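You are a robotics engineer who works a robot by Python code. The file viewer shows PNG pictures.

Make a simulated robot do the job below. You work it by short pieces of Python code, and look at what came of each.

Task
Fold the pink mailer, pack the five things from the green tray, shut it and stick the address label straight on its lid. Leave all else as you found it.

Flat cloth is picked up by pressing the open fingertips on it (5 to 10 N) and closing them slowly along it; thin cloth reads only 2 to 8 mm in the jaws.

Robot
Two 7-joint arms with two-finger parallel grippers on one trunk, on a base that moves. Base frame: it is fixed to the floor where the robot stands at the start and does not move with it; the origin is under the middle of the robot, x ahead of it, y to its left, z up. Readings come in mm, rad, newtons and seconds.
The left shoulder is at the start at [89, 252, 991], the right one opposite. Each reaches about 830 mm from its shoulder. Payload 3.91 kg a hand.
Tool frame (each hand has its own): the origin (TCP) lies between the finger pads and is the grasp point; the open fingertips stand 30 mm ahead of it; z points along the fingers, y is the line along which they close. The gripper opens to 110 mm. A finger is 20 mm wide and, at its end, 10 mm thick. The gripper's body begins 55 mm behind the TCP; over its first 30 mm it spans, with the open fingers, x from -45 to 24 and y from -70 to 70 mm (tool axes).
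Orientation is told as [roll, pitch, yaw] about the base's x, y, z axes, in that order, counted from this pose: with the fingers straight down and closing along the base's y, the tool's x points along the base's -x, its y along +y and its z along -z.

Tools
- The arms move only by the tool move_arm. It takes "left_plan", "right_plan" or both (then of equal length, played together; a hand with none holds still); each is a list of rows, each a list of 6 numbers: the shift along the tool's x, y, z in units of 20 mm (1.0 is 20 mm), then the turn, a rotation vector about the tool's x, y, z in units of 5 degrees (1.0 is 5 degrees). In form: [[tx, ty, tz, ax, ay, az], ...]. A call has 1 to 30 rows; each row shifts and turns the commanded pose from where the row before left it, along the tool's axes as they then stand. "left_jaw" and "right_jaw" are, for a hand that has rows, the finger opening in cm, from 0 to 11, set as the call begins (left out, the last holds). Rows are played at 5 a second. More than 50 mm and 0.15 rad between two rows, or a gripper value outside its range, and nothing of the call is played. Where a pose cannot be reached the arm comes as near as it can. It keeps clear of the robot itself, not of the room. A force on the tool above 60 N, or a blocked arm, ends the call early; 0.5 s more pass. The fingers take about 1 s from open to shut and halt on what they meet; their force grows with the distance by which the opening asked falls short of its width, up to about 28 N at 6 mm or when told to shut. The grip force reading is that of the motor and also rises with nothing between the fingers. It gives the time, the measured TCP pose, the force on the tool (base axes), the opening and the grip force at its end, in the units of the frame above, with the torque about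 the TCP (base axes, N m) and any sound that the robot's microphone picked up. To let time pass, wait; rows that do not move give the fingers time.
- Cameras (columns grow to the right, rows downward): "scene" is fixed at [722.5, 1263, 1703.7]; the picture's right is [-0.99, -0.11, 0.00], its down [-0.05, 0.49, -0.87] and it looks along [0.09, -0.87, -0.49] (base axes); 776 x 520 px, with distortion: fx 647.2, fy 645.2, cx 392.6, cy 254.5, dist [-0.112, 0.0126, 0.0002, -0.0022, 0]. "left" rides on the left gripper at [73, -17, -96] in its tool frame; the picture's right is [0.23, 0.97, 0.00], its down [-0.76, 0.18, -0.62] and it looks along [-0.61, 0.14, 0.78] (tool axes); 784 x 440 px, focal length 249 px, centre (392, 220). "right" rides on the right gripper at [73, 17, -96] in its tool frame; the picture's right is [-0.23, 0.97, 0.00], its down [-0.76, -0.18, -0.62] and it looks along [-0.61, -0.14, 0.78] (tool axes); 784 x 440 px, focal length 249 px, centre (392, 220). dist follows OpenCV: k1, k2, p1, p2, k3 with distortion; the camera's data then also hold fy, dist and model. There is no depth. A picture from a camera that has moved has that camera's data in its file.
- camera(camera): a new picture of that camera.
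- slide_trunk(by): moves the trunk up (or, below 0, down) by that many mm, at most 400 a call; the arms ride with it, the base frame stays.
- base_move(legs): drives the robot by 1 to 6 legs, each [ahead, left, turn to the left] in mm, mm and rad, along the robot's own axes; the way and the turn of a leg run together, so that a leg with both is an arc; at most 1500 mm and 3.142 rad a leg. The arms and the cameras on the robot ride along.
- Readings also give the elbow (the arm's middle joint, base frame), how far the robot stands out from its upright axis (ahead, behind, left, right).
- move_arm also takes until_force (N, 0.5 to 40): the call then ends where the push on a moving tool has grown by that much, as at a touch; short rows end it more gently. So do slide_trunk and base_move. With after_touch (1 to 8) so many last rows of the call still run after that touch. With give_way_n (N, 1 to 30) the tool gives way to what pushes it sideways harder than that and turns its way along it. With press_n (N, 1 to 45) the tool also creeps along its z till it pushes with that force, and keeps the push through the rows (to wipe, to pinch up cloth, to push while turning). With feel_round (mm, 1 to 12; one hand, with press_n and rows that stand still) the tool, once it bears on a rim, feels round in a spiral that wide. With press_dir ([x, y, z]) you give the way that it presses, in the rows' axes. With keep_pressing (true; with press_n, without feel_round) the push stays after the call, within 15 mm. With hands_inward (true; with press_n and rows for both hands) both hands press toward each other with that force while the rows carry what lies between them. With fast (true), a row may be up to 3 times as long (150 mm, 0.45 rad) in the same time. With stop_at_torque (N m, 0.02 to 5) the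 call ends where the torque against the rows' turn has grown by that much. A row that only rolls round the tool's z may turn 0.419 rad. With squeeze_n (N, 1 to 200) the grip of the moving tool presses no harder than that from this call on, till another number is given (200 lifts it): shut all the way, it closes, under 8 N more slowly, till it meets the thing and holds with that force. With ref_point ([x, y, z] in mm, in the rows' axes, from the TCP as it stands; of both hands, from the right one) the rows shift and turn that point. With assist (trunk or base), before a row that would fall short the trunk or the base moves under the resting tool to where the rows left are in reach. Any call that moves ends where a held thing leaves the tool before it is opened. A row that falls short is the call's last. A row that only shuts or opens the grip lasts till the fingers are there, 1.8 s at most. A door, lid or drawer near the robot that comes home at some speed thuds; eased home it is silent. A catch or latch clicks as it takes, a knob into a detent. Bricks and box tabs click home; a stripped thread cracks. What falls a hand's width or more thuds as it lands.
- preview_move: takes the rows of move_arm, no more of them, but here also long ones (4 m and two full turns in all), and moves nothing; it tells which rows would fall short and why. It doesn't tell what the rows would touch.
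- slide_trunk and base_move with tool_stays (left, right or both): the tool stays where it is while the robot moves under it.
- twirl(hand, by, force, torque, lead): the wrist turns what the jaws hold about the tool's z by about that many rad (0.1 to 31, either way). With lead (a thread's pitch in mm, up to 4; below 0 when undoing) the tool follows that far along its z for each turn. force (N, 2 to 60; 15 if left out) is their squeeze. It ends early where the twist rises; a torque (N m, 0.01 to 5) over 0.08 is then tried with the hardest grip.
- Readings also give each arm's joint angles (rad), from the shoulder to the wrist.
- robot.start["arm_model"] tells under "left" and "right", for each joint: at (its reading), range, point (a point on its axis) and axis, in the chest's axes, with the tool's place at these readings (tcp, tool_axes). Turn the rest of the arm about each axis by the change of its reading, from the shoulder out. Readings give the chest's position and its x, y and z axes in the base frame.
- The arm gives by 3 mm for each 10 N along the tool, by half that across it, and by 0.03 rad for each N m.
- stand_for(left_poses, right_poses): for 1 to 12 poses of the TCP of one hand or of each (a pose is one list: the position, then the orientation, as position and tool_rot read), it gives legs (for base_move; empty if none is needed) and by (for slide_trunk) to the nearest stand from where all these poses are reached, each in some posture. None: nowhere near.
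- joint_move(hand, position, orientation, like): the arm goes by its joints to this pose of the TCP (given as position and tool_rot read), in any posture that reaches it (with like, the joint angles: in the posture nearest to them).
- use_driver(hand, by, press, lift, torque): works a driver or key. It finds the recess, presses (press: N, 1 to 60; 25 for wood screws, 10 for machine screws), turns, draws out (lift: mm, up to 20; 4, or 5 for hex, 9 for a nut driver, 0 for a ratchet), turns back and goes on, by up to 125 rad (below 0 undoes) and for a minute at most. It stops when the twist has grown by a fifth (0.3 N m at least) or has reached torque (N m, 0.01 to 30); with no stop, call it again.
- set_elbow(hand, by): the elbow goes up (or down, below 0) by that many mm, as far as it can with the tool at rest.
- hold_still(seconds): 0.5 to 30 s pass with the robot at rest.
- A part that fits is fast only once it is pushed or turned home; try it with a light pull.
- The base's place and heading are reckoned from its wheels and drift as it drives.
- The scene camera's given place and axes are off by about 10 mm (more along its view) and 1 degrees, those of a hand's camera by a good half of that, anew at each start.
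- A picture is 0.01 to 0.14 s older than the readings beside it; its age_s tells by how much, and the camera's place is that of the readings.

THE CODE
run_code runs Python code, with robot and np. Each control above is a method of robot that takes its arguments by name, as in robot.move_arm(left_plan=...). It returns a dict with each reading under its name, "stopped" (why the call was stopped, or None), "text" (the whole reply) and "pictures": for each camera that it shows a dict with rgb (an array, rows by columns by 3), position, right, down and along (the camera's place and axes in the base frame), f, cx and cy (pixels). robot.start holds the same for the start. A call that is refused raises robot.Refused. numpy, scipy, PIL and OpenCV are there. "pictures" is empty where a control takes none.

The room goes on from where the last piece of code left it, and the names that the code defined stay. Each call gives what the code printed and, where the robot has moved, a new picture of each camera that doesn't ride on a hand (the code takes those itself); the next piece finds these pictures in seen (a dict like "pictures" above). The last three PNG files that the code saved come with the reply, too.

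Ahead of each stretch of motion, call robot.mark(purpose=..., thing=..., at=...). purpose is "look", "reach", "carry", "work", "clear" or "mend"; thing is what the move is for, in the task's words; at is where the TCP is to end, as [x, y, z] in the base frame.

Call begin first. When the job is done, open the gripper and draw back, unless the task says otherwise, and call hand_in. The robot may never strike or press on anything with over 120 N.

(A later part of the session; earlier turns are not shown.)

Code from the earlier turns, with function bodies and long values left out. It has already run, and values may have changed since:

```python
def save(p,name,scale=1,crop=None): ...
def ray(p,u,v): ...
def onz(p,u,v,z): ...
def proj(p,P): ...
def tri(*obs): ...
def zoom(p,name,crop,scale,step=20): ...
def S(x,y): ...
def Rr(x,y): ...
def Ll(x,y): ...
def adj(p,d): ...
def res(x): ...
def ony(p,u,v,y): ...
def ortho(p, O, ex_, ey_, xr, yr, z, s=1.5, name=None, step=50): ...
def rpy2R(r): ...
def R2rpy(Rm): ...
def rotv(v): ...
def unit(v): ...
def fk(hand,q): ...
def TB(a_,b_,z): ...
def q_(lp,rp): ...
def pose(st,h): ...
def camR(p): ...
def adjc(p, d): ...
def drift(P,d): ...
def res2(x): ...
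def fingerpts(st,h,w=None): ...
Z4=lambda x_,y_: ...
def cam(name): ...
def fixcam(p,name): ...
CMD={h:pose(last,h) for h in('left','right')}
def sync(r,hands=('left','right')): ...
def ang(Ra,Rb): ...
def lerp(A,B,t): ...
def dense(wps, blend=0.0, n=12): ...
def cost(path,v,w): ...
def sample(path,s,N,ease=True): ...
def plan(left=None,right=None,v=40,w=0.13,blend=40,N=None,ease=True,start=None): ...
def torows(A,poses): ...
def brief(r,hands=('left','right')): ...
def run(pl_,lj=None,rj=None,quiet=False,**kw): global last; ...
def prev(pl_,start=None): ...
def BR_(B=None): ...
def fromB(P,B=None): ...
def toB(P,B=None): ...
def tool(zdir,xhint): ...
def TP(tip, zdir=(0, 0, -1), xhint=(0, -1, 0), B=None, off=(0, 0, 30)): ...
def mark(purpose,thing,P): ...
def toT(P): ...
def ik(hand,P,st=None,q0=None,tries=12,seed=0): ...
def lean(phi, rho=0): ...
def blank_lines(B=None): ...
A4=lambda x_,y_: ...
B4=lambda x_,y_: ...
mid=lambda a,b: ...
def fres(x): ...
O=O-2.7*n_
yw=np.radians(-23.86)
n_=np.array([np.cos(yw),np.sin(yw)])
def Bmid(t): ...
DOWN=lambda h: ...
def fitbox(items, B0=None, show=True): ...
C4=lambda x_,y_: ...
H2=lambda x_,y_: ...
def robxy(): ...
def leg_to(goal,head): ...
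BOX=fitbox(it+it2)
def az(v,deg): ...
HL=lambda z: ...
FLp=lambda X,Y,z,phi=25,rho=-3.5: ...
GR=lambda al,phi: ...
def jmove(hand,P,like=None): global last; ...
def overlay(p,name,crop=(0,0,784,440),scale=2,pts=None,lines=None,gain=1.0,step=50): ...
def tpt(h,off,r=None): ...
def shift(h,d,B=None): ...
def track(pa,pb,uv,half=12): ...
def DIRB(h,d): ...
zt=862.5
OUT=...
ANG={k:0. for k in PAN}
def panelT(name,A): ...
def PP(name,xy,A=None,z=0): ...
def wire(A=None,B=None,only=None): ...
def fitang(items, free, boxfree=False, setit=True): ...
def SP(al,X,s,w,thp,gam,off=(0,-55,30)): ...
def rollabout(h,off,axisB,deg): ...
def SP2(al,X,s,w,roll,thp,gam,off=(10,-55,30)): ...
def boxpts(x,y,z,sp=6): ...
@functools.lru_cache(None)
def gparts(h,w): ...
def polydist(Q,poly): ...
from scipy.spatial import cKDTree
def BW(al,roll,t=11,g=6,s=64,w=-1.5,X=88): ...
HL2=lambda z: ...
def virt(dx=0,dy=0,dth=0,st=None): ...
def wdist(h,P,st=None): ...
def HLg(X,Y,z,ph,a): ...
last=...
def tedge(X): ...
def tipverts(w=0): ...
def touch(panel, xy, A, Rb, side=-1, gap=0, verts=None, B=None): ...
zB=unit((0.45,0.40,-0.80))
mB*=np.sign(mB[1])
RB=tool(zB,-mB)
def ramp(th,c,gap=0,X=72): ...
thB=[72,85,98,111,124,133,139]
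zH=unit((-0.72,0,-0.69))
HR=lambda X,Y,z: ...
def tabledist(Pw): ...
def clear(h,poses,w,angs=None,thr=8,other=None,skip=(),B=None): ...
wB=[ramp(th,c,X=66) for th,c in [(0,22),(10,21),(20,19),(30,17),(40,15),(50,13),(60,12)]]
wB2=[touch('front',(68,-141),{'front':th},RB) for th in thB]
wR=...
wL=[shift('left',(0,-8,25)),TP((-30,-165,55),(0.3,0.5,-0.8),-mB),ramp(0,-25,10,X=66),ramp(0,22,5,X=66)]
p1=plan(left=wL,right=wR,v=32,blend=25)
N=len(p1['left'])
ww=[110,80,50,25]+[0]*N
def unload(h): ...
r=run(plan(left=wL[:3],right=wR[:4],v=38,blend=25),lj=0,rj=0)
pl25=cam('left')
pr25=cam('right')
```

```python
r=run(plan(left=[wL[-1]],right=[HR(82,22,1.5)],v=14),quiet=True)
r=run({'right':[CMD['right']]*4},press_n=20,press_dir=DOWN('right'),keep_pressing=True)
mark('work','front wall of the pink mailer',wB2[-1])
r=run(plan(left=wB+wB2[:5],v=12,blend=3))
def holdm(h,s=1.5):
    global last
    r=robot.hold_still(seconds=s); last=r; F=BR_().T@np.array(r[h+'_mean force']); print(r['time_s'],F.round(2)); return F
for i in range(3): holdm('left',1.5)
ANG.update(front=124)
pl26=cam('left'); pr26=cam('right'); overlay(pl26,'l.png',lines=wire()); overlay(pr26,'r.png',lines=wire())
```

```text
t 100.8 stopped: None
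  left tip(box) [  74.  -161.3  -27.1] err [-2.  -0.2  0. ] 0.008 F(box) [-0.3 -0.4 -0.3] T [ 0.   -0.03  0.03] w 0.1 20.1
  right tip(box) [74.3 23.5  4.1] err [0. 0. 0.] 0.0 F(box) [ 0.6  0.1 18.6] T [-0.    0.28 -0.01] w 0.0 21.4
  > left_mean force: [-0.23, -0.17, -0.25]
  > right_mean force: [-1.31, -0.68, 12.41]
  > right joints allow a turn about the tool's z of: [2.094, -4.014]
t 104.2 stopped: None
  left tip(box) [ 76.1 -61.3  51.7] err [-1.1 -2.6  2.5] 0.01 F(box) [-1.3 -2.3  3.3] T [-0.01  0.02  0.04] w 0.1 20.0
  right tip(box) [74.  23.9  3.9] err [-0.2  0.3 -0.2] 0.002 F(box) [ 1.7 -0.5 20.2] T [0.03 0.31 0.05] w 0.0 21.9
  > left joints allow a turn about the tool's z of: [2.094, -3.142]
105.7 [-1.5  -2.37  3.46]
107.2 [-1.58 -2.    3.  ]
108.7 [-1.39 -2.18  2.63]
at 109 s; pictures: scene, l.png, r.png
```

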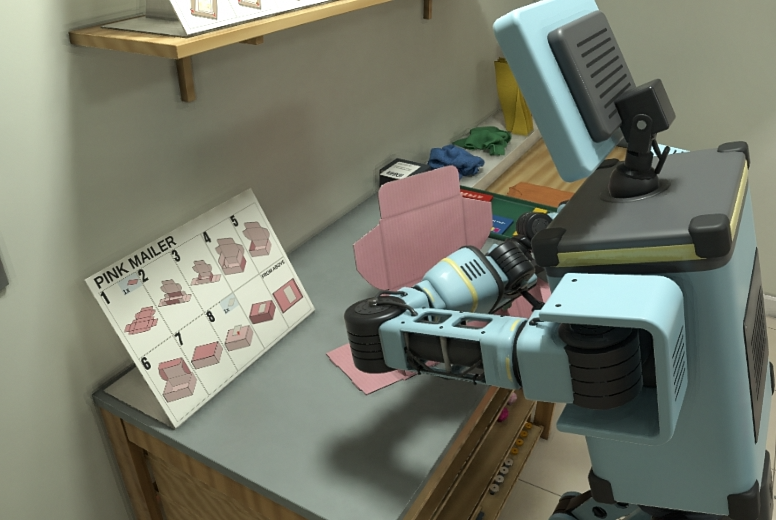

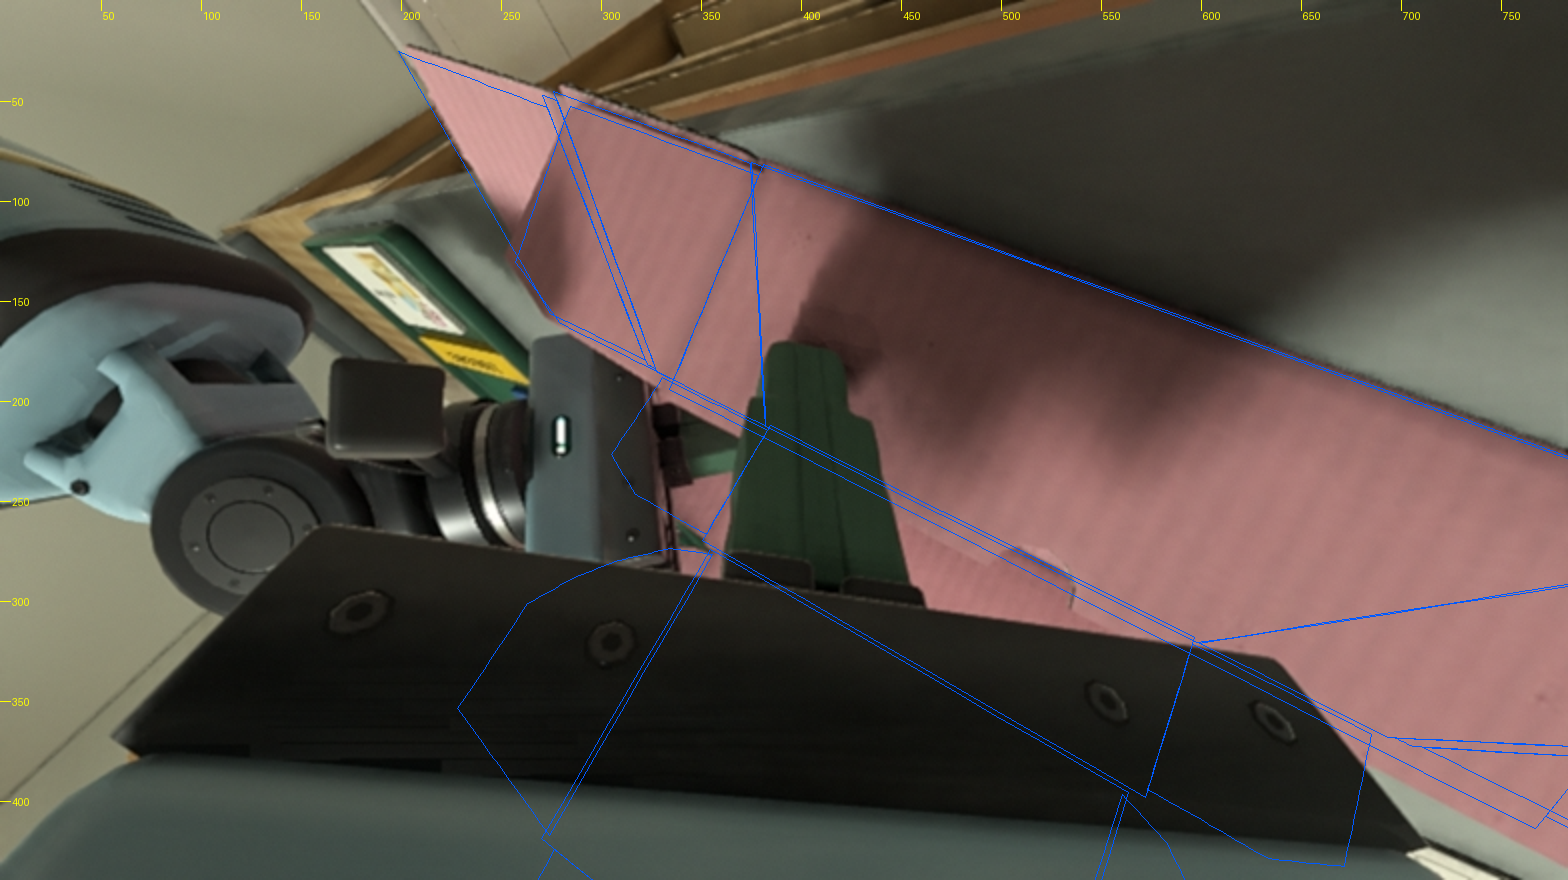

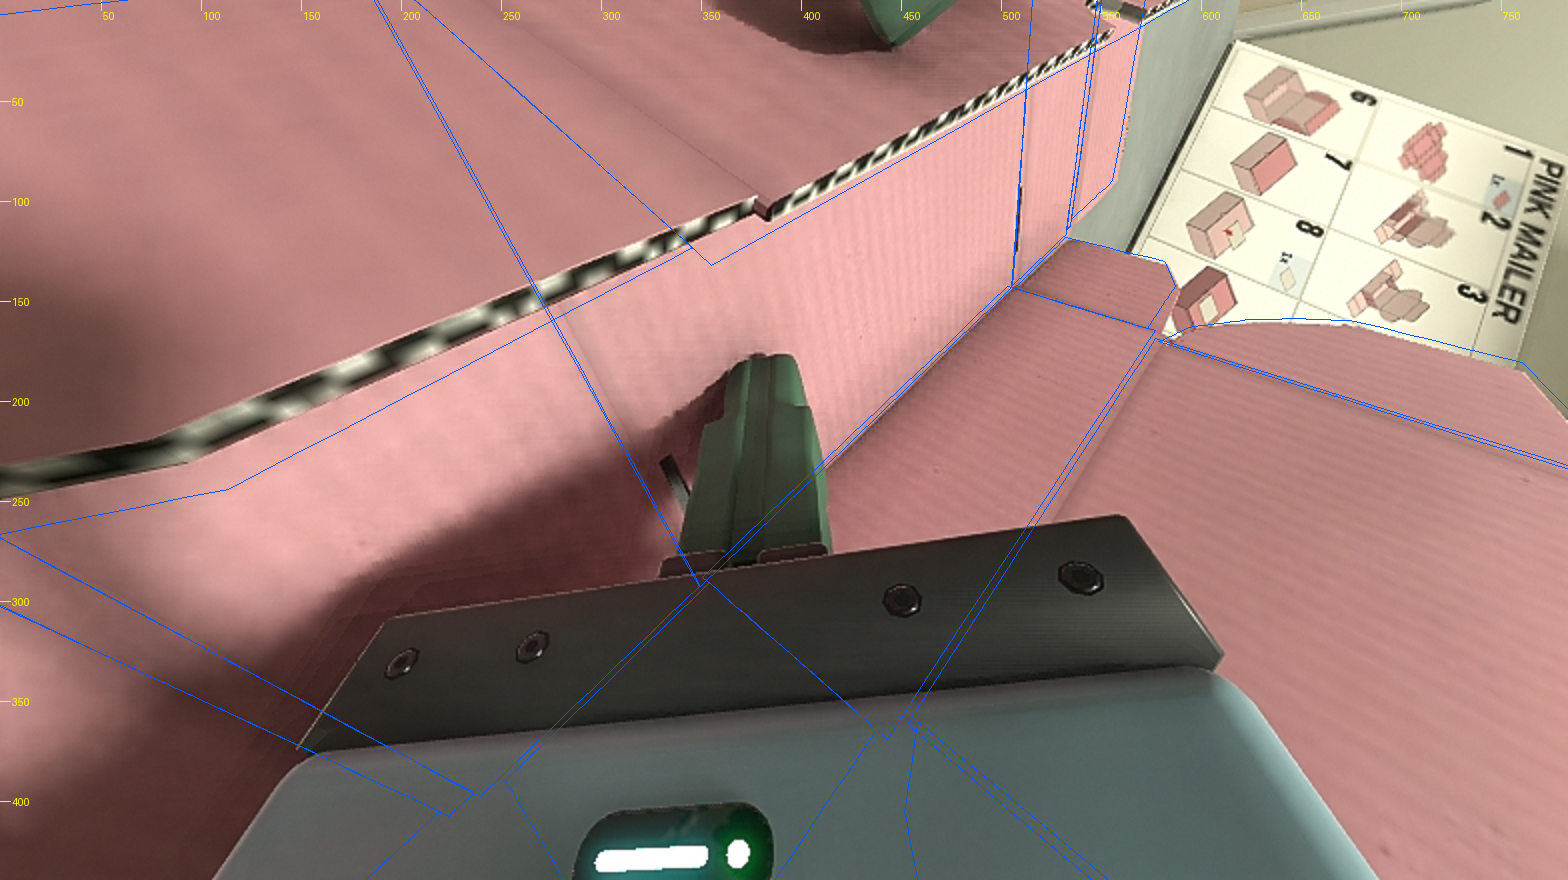

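```python
w3=[touch('front',(68,-141),{'front':th},RB) for th in (132,139,145)]
r=run(plan(left=w3,v=4,blend=2,ease=False),until_force=7)
pr27=cam('right')
for i in range(3): holdm('left',2)
if r['stopped']: unload('left')
w4=[touch('front',(68,-141),{'front':th},RB) for th in (128,112,96,82,72)]
mark('clear','front wall of the pink mailer',w4[-1])
r=run(plan(left=w4,v=18,blend=4))
ANG.update(front=80)
pl28=cam('left'); pr28=cam('right'); overlay(pl28,'l.png',lines=wire()); overlay(pr28,'r.png',lines=wire()); overlay(pr27,'r2.png',lines=wire({'front':140}))
```

```text
t 110.4 stopped: None
  left tip(box) [ 75.6 -45.6  39.2] err [-1.5 -3.4  4.8] 0.012 F(box) [-2.  -3.2  7.5] T [0.09 0.03 0.02] w 0.1 19.7
  right tip(box) [73.9 24.   4. ] err [-0.3  0.4 -0.1] 0.003 F(box) [ 1.5 -0.6 19.6] T [-0.06  0.28  0.02] w 0.0 21.6
  > left joints allow a turn about the tool's z of: [2.094, -3.142]
112.5 [-1.42 -2.18  6.64]
114.5 [-1.59 -2.15  6.51]
116.5 [-1.38 -2.11  6.39]
t 118.5 stopped: None
  left tip(box) [  73.8 -110.9   53.6] err [-0.4  0.  -0.4] 0.009 F(box) [-0.5  0.   0.7] T [-0.03  0.03 -0.02] w 0.1 19.8
  right tip(box) [74.  24.   3.9] err [-0.2  0.5 -0.2] 0.002 F(box) [ 1.4 -1.5 20.1] T [-0.03  0.31  0.  ] w 0.0 21.5
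  > left joints allow a turn about the tool's z of: [2.269, -5.411]
at 119 s; pictures: scene, l.png, r.png, r2.png
```

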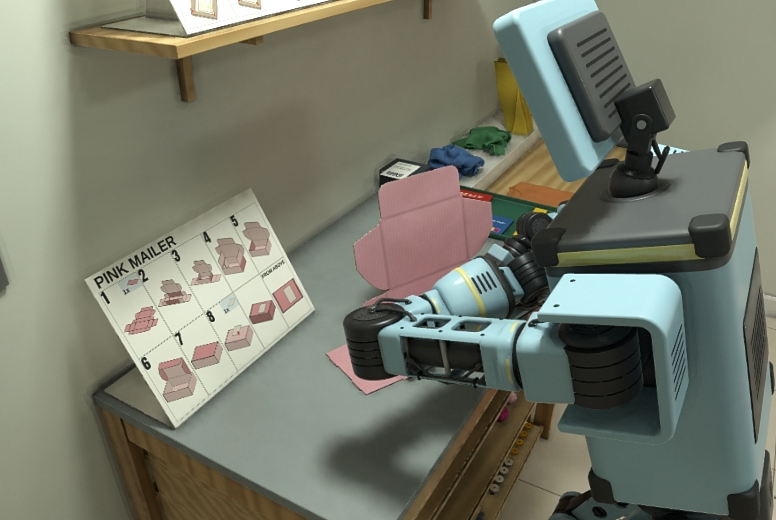

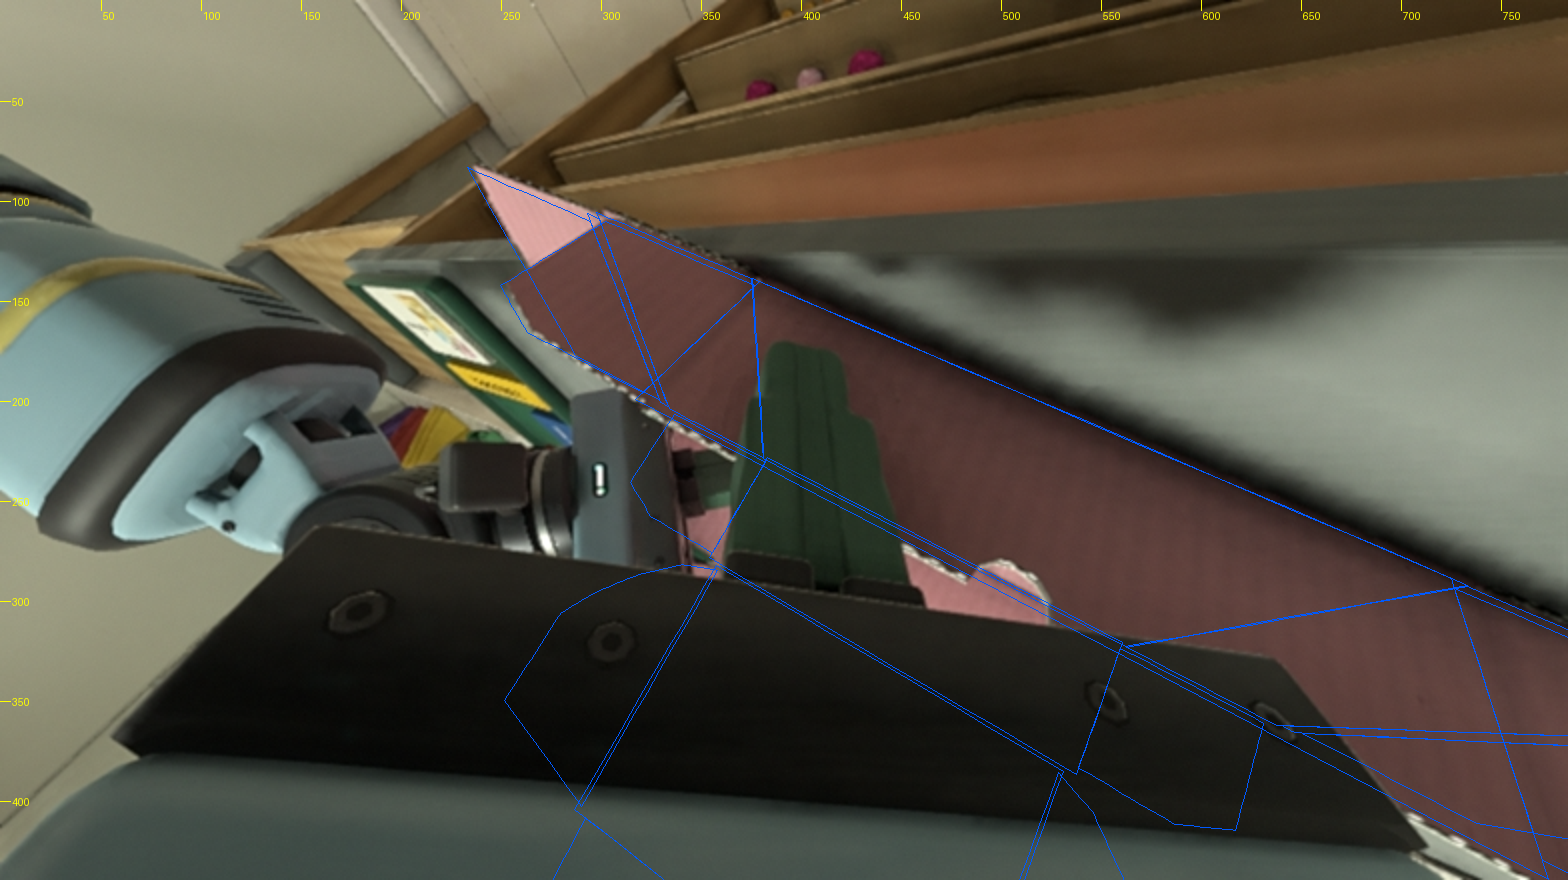

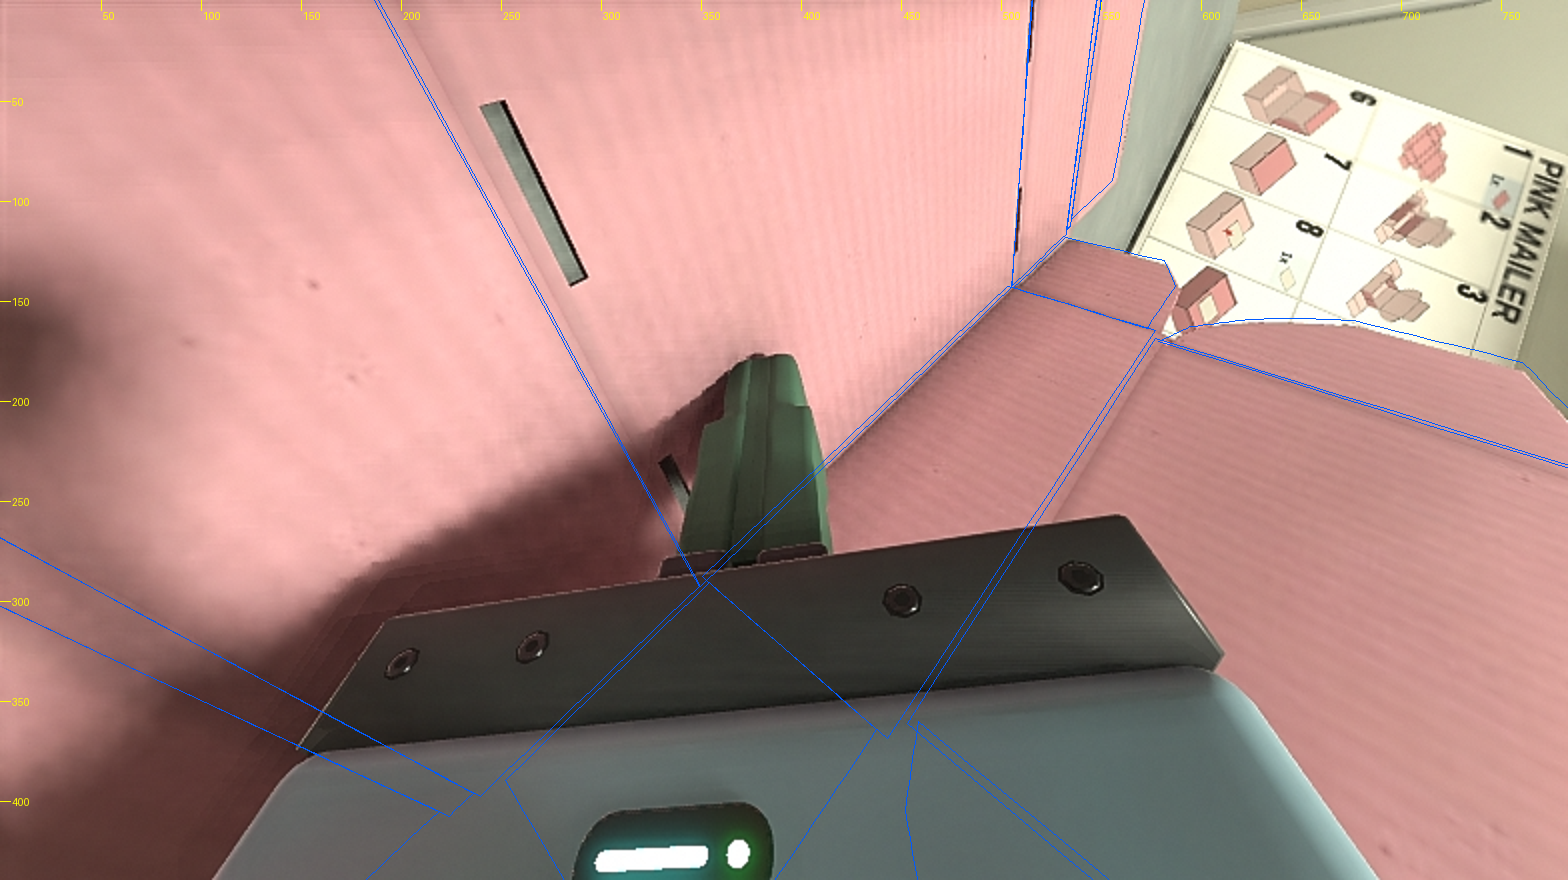

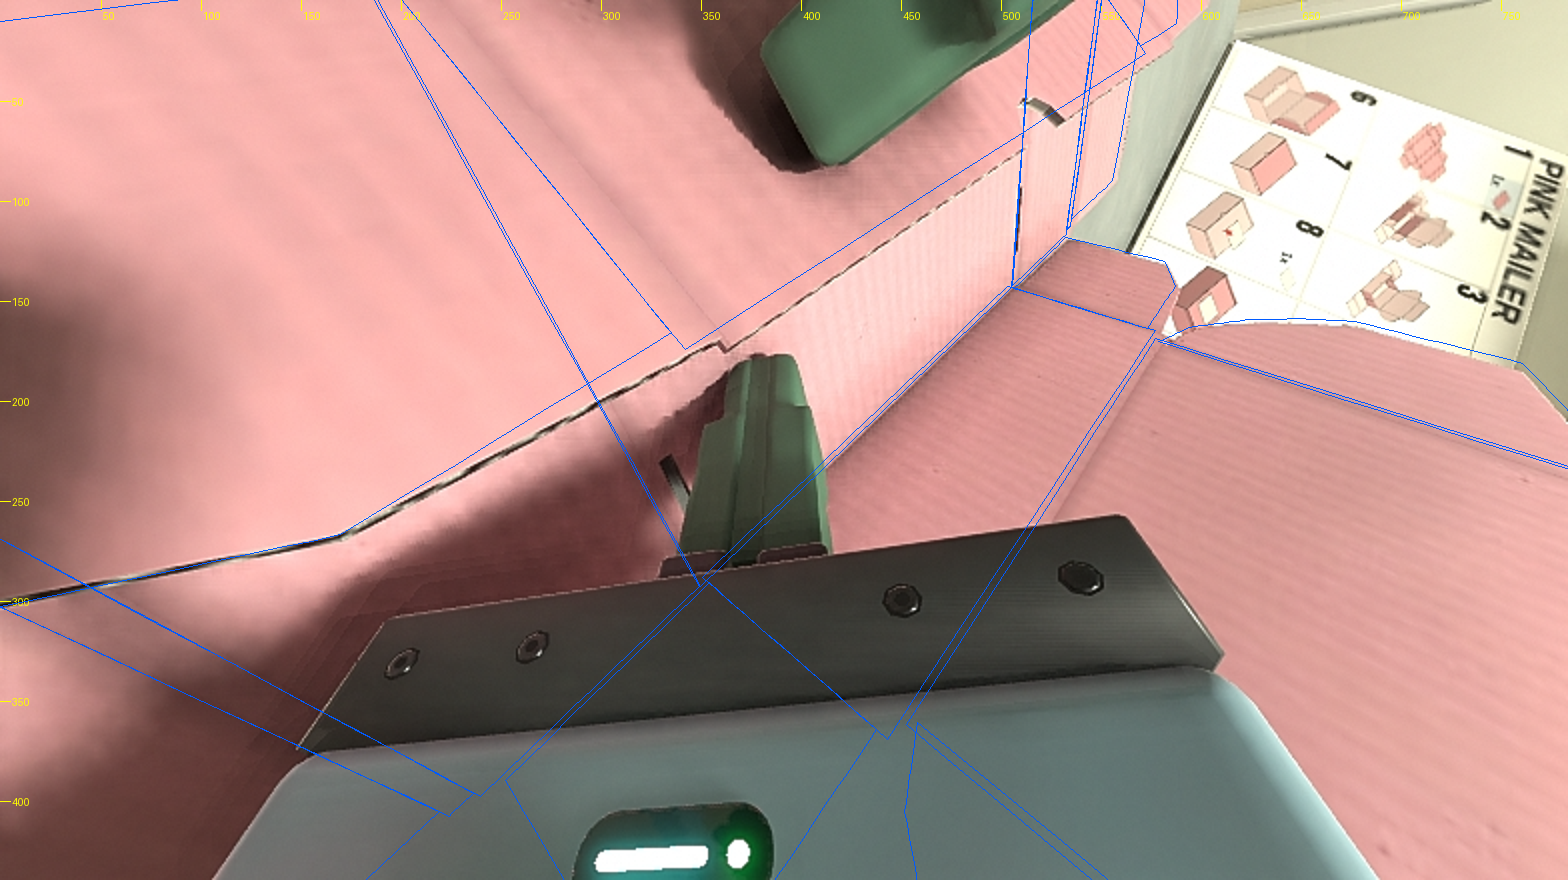

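```python
it=[(pl28,'efR',(192.5,-140,-3),H2(510,291)),(pl28,'efR',(166.5,-152.5,-3),H2(535,329)),(pl28,'inR',(282,-73),H2(474,168)),(pl28,'front',(10,-156.5,-3),H2(966,575)),(pl28,'front',(-117.5,-156.5,-3),H2(1426,838)),
(pr28,'base',(115,-58.5),H2(492,103)),(pr28,'base',(115,-26),H2(579,282)),(pr28,'base',(115,26),H2(667,458)),(pr28,'base',(-115,26),H2(1020,186)),(pr28,'base',(-115,58.5),H2(1016,249)),(pr28,'inL',(-282,73),H2(1116,184)),(pr28,'dustL',(-177.5,281),H2(1524,372)),(pr28,'ebL',(-192.5,140),H2(1166,264)),(pr28,'back',(-112,157),H2(1167,341))]
fitang(it,['front','back'],boxfree=True,setit=False)
fitang(it[:5],['front'],boxfree=False); fitang(it[5:],['back'],boxfree=True,setit=False)
sc28=fixcam(seen['scene'],'scene'); overlay(sc28,'s.png',(300,140,560,400),4,lines=wire(),step=20)
```

```text
{'front': 87.3, 'back': 79.4} res [ 1.   4.   3.1 10.2 -1.5 -0.2 -1.5  6.6 43.7 23.1 -0.9  2.5 -2.3 -0.4 -3.5 -0.6 -1.8  2.7 -2.   3.  -1.6  0.6 -1.6 -4.2 -0.9 -0.1 -6.3 -1.6]
box moved [-2.8  1.3] -0.48
{'front': 98.4} res [  4.9  12.9   7.7  19.7  -3.5  -0.3 -14.1   7.7   2.    9.5]
{'back': 78.6} res [ 0.9  1.7 -0.7 -1.5 -2.2 -1.8 -1.2  1.4 -1.5  1.7 -1.2 -0.7 -3.8 -3.6 -0.7 -0.8 -6.1 -2.1]
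box moved [-3.8  0.9] -0.28
at 119 s; pictures: s.png
```

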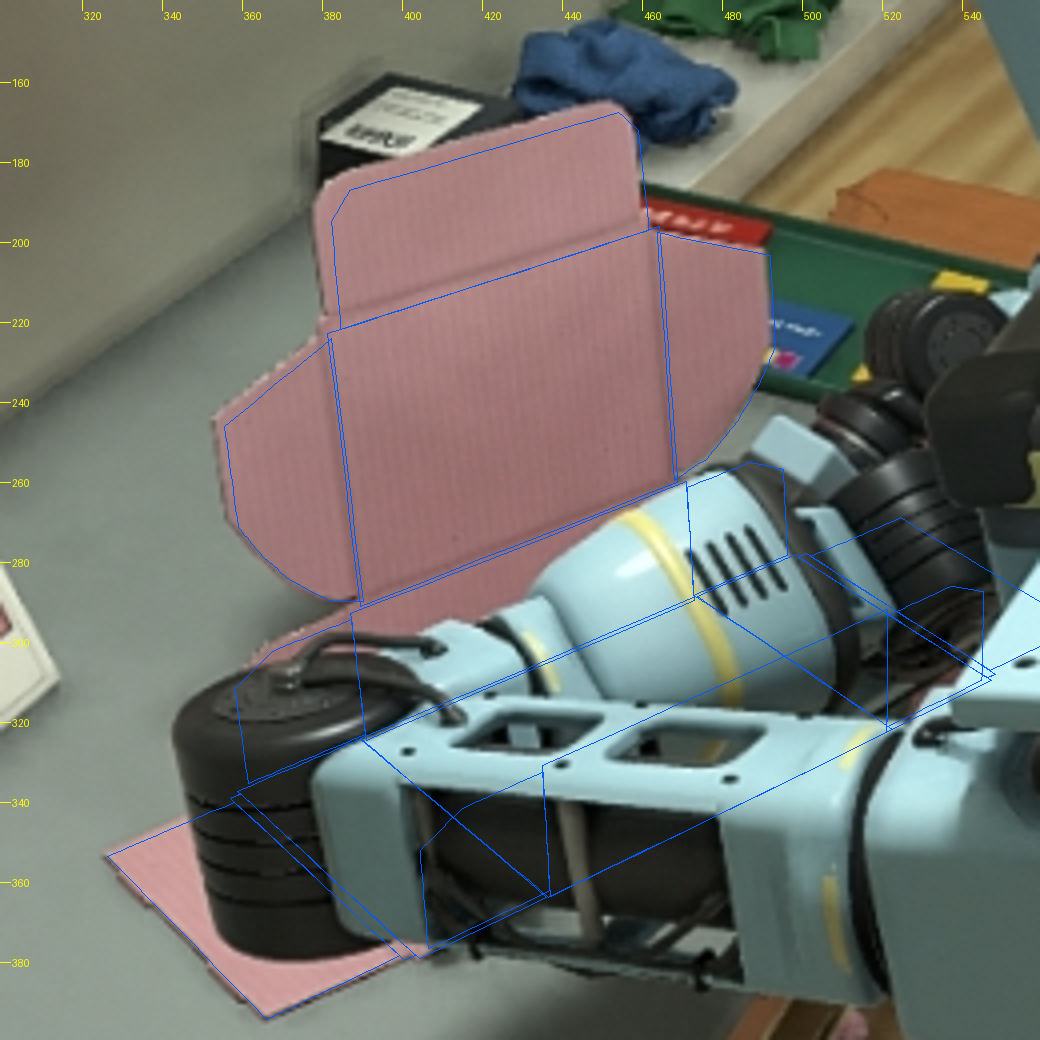

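```python
ANG.update(front=82,back=78)
fitang(it[:4]+it[5:],['front','back'],boxfree=True,setit=False)
fitang(it[:4],['front'])
overlay(pl28,'l.png',lines=wire())
```

```text
{'front': 82.0, 'back': 78.5} res [-1.3 -1.3  0.2  3.7 -0.7  1.   3.9  2.5  0.2  2.9 -1.1 -0.5 -2.3 -1.2 -1.3  1.3 -1.6  1.7 -1.1 -1.1 -4.  -3.5 -0.7 -1.  -6.2 -2.1]
box moved [-3.5  0.9] -0.17
{'front': 83.7} res [-4.5 -1.7 -3.2  3.4 -3.5 -0.3 -3.8 -0. ]
at 119 s; pictures: l.png
```

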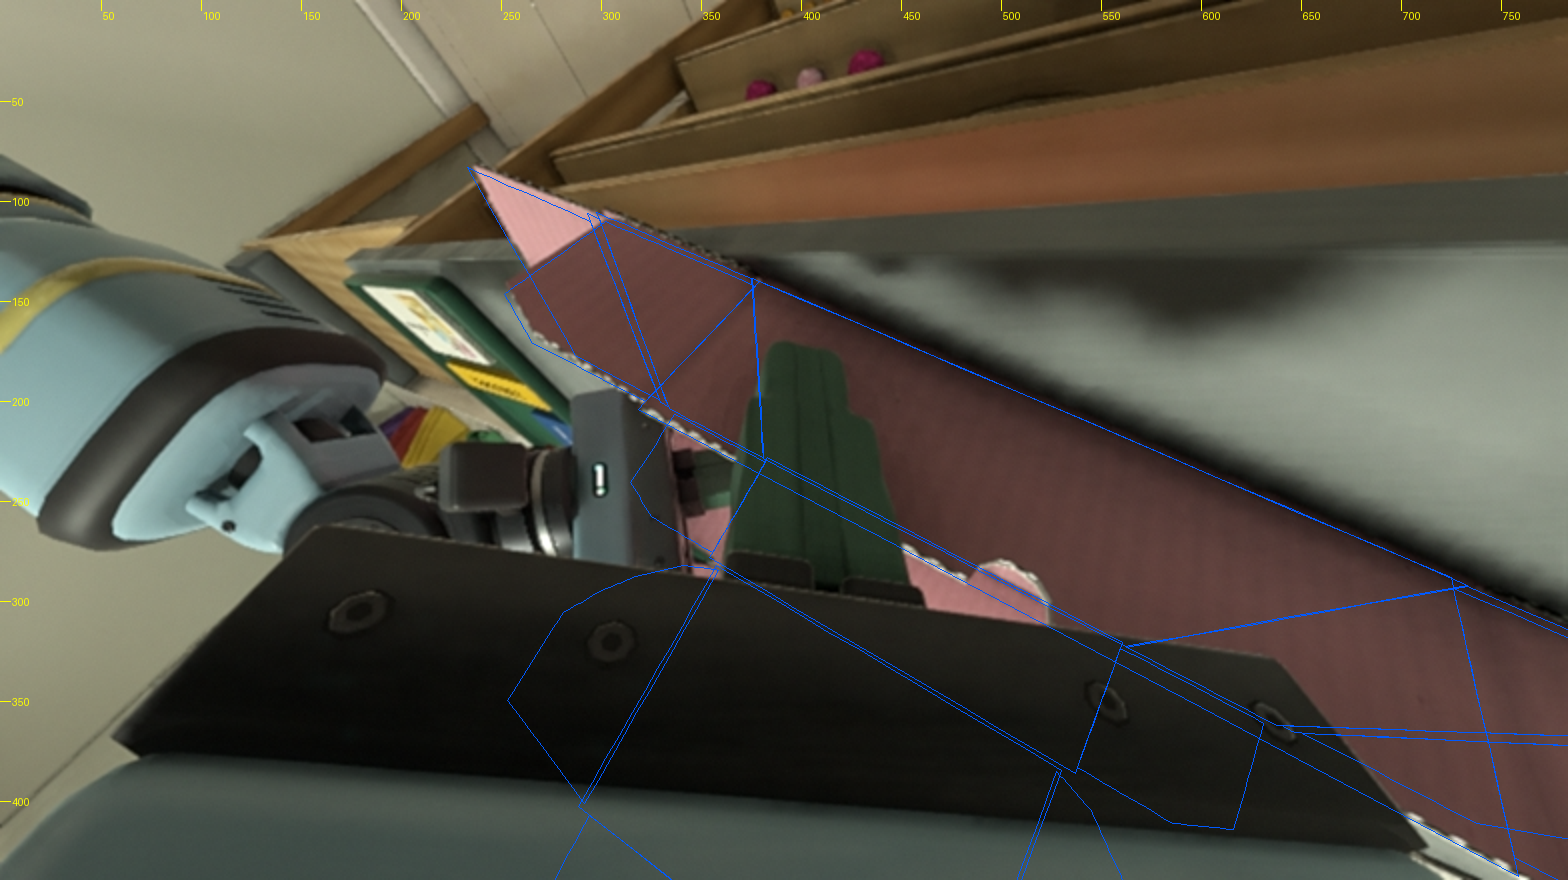

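```python
BOX['c']=fromB((-3.3,0.9,0))[:2]; BOX['h']-=np.radians(0.2); ANG.update(front=82,back=78)
def lz(ax,ay): return unit((ax,ay,-1.0))   # tool z from the tangents of its lean
def earpose(name,eps,ax,ay,r=58,s=19,gap=0,wall=None):
    sx=-1 if name[-1]=='L' else 1; sy=-1 if name[1]=='f' else 1
    A={name:eps}
    if wall is not None: A['front' if sy<0 else 'back']=wall
    return touch(name,(sx*(117.5+r),sy*(80.5+s)),A,tool(lz(ax,ay),(0,-1,0)),gap=gap)
E1=[(0,.45,.42),(20,.45,.36),(40,.45,.28),(60,.45,.2),(80,.44,.1),(100,.42,0),(118,.4,-.08),(134,.38,-.12),(145,.37,-.16),(155,.36,-.2)]
wE=[earpose('efL',e,ax,ay) for e,ax,ay in E1]
sync(last,['left'])
wA=[shift('left',(-20,-22,8)),TP((-120,-135,45),lz(.45,.42)),earpose('efL',0,.45,.42,gap=8)]
p1=plan(left=wA,v=35,blend=25); clear('left',p1['left'],0,thr=9)
clear('left',wE,0,[{'efL':e} for e,_,_ in E1],thr=7,other=('right',pose(last,'right'),0))
prev(plan(left=wA+wE,v=30,blend=5))
```

```text
left f+tip/table 5.8 [8-8]; f+tip/efL 8.6 [8-8]; f-tip/efL 8.0 [8-8] | n 9
   left f+tip/table 6.9 [0-0]; f+tip/efL 0.6 [0-9]; f+/efL 5.3 [0-0]; f-tip/efL 0.0 [0-9]; f-/efL 1.4 [0-9]; f+tip/outL 7.0 [1-1] | n 10
17 rows: every row is in reach
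at 119 s; pictures: scene
```

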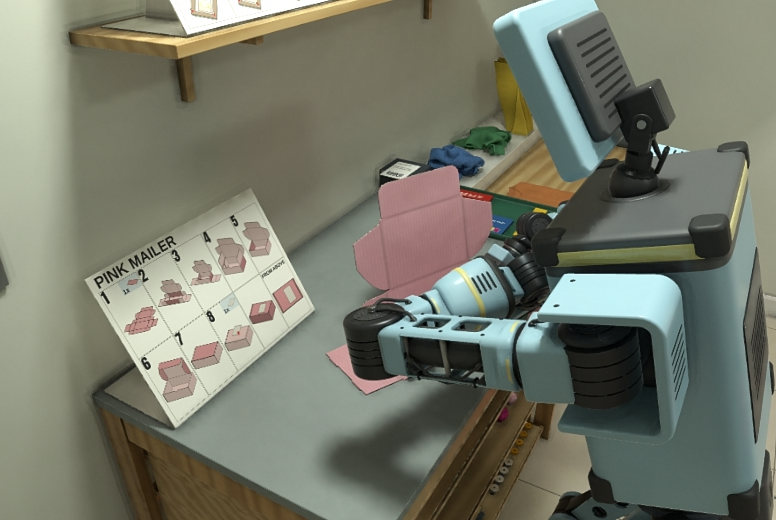

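```python
mark('work','front left ear of the pink mailer',wE[-1])
pb=plan(left=wE[:8],v=13,w=0.1,blend=4,start={'left':wA[-1]})
r=run({'left':p1['left']+pb['left']})
ANG.update(efL=134)
pl29=cam('left'); pr29=cam('right'); overlay(pl29,'l.png',lines=wire()); overlay(pr29,'r.png',lines=wire())
```

```text
t 123.5 stopped: None
  left tip(box) [-87.5 -31.5  17.3] err [-0.2 -0.5 -1.3] 0.01 F(box) [-1.   0.4 -0.1] T [ 0.02 -0.01  0.  ] w 0.1 20.1
  right tip(box) [77.5 24.2  4.4] err [0.1 1.3 0.3] 0.002 F(box) [ 0.6 -0.9 20.5] T [-0.04  0.3   0.01] w 0.0 21.6
  > left joints allow a turn about the tool's z of: [0.698, -5.934]
at 124 s; pictures: scene, l.png, r.png
```

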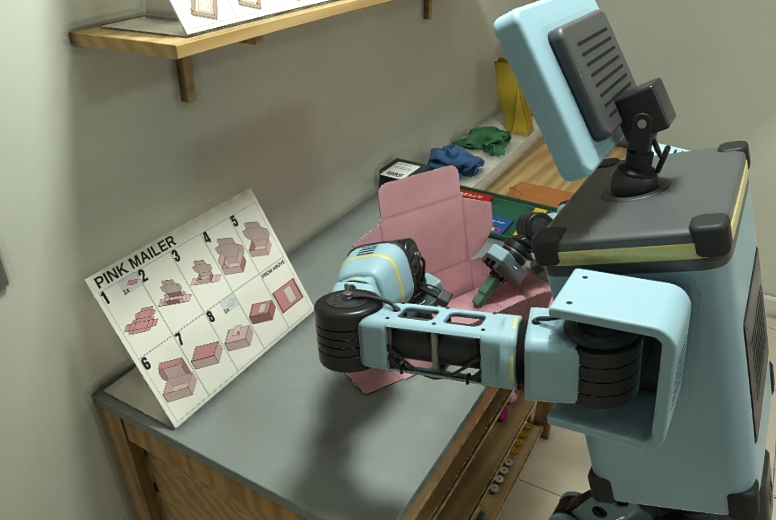

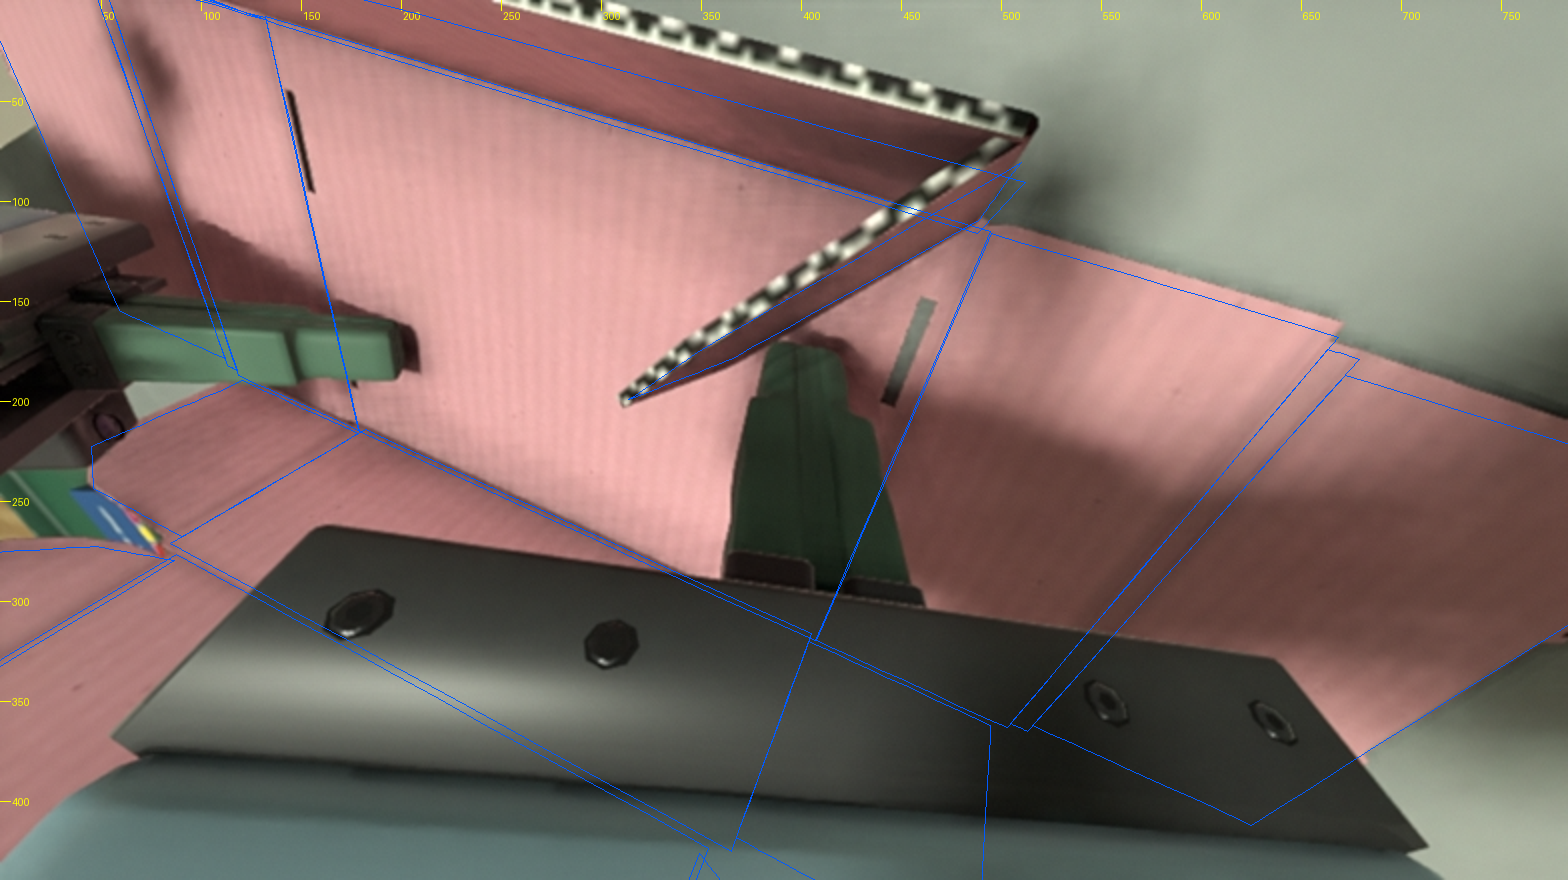

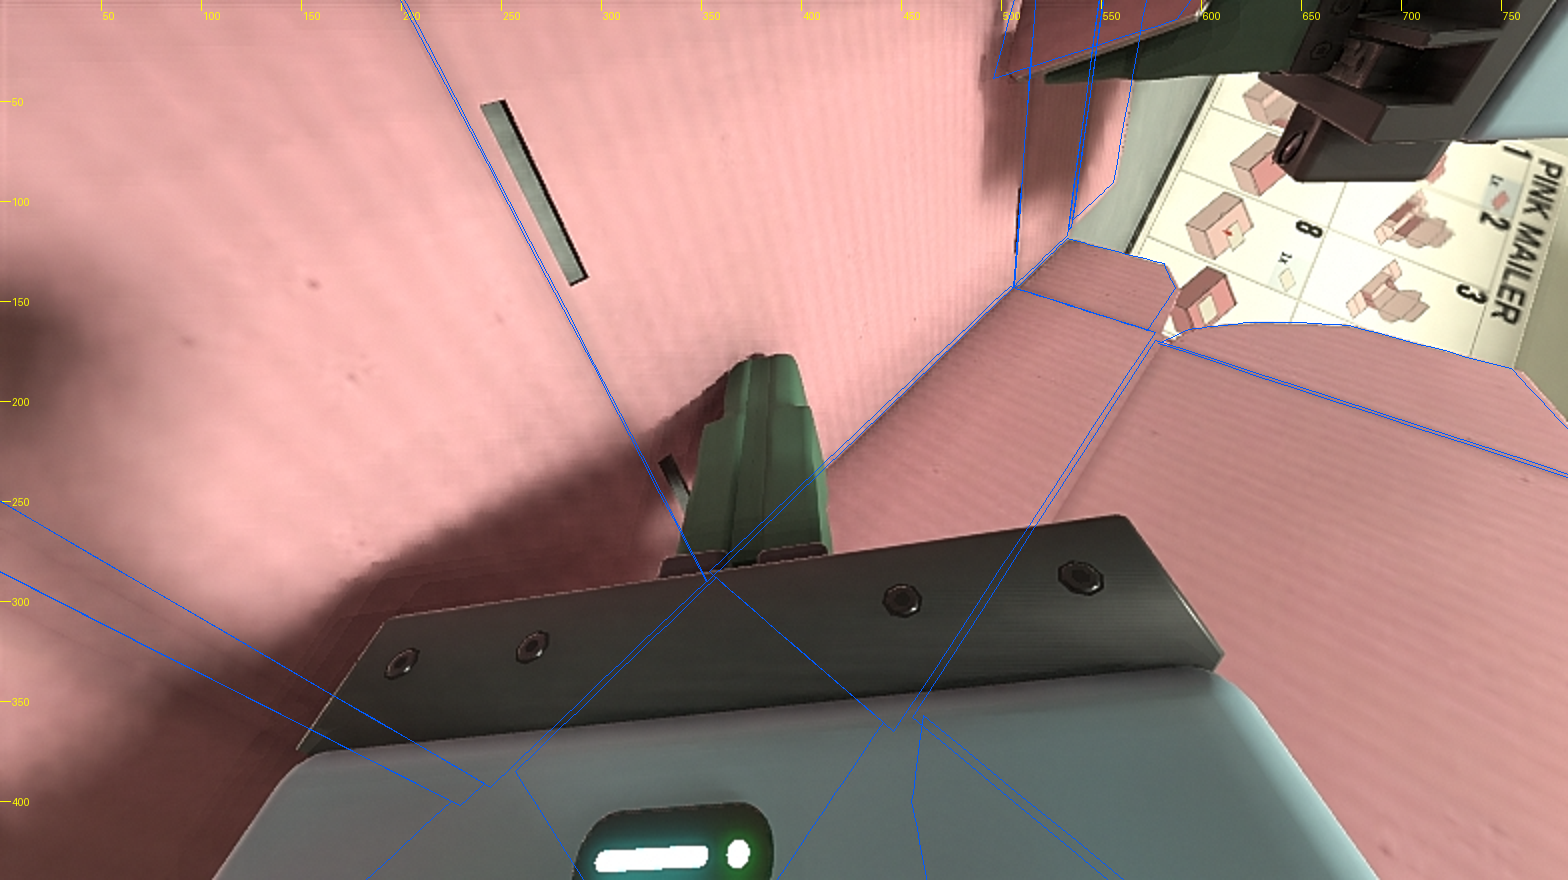

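```python
w5=[earpose('efL',145,.37,-.16,wall=84),earpose('efL',156,.36,-.2,wall=86)]
r=run(plan(left=w5,v=4,blend=3,ease=False),until_force=2.8)
pl30=cam('left'); holdm('left',2.5)
w6=[earpose('efL',e,ax,ay,s=24) for e,ax,ay in [(135,.38,-.12),(112,.4,-.05),(90,.43,.05),(68,.45,.15)]]
mark('clear','front left ear of the pink mailer',w6[-1])
r=run(plan(left=w6,v=20,blend=5))
ANG.update(efL=85)
pl31=cam('left'); overlay(pl30,'l.png',lines=wire({'efL':150})); overlay(pl31,'l2.png',lines=wire())
```

```text
t 125.2 stopped: None
  left tip(box) [-73.4 -47.8  13.8] err [ 0.4 -0.6 -0.3] 0.005 F(box) [-1.4  0.8  1.5] T [ 0.01  0.02 -0.01] w 0.1 19.7
  right tip(box) [77.5 24.2  4.4] err [0.1 1.3 0.3] 0.002 F(box) [ 0.3 -1.6 20.9] T [-0.01  0.29  0.  ] w 0.0 22.1
  > left joints allow a turn about the tool's z of: [0.698, -5.934]
127.7 [-0.43  0.27  0.05]
t 129.3 stopped: None
  left tip(box) [-148.5  -42.2   24.3] err [ 0.6 -1.1 -0. ] 0.006 F(box) [-0.6 -0.5  0. ] T [ 0.01 -0.02 -0.01] w 0.1 19.5
  right tip(box) [77.5 24.2  4.4] err [0.1 1.3 0.3] 0.002 F(box) [ 0.5 -0.6 19.9] T [-0.06  0.31  0.01] w 0.0 22.0
  > left joints allow a turn about the tool's z of: [0.698, -5.236]
at 129 s; pictures: scene, l.png, l2.png
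```

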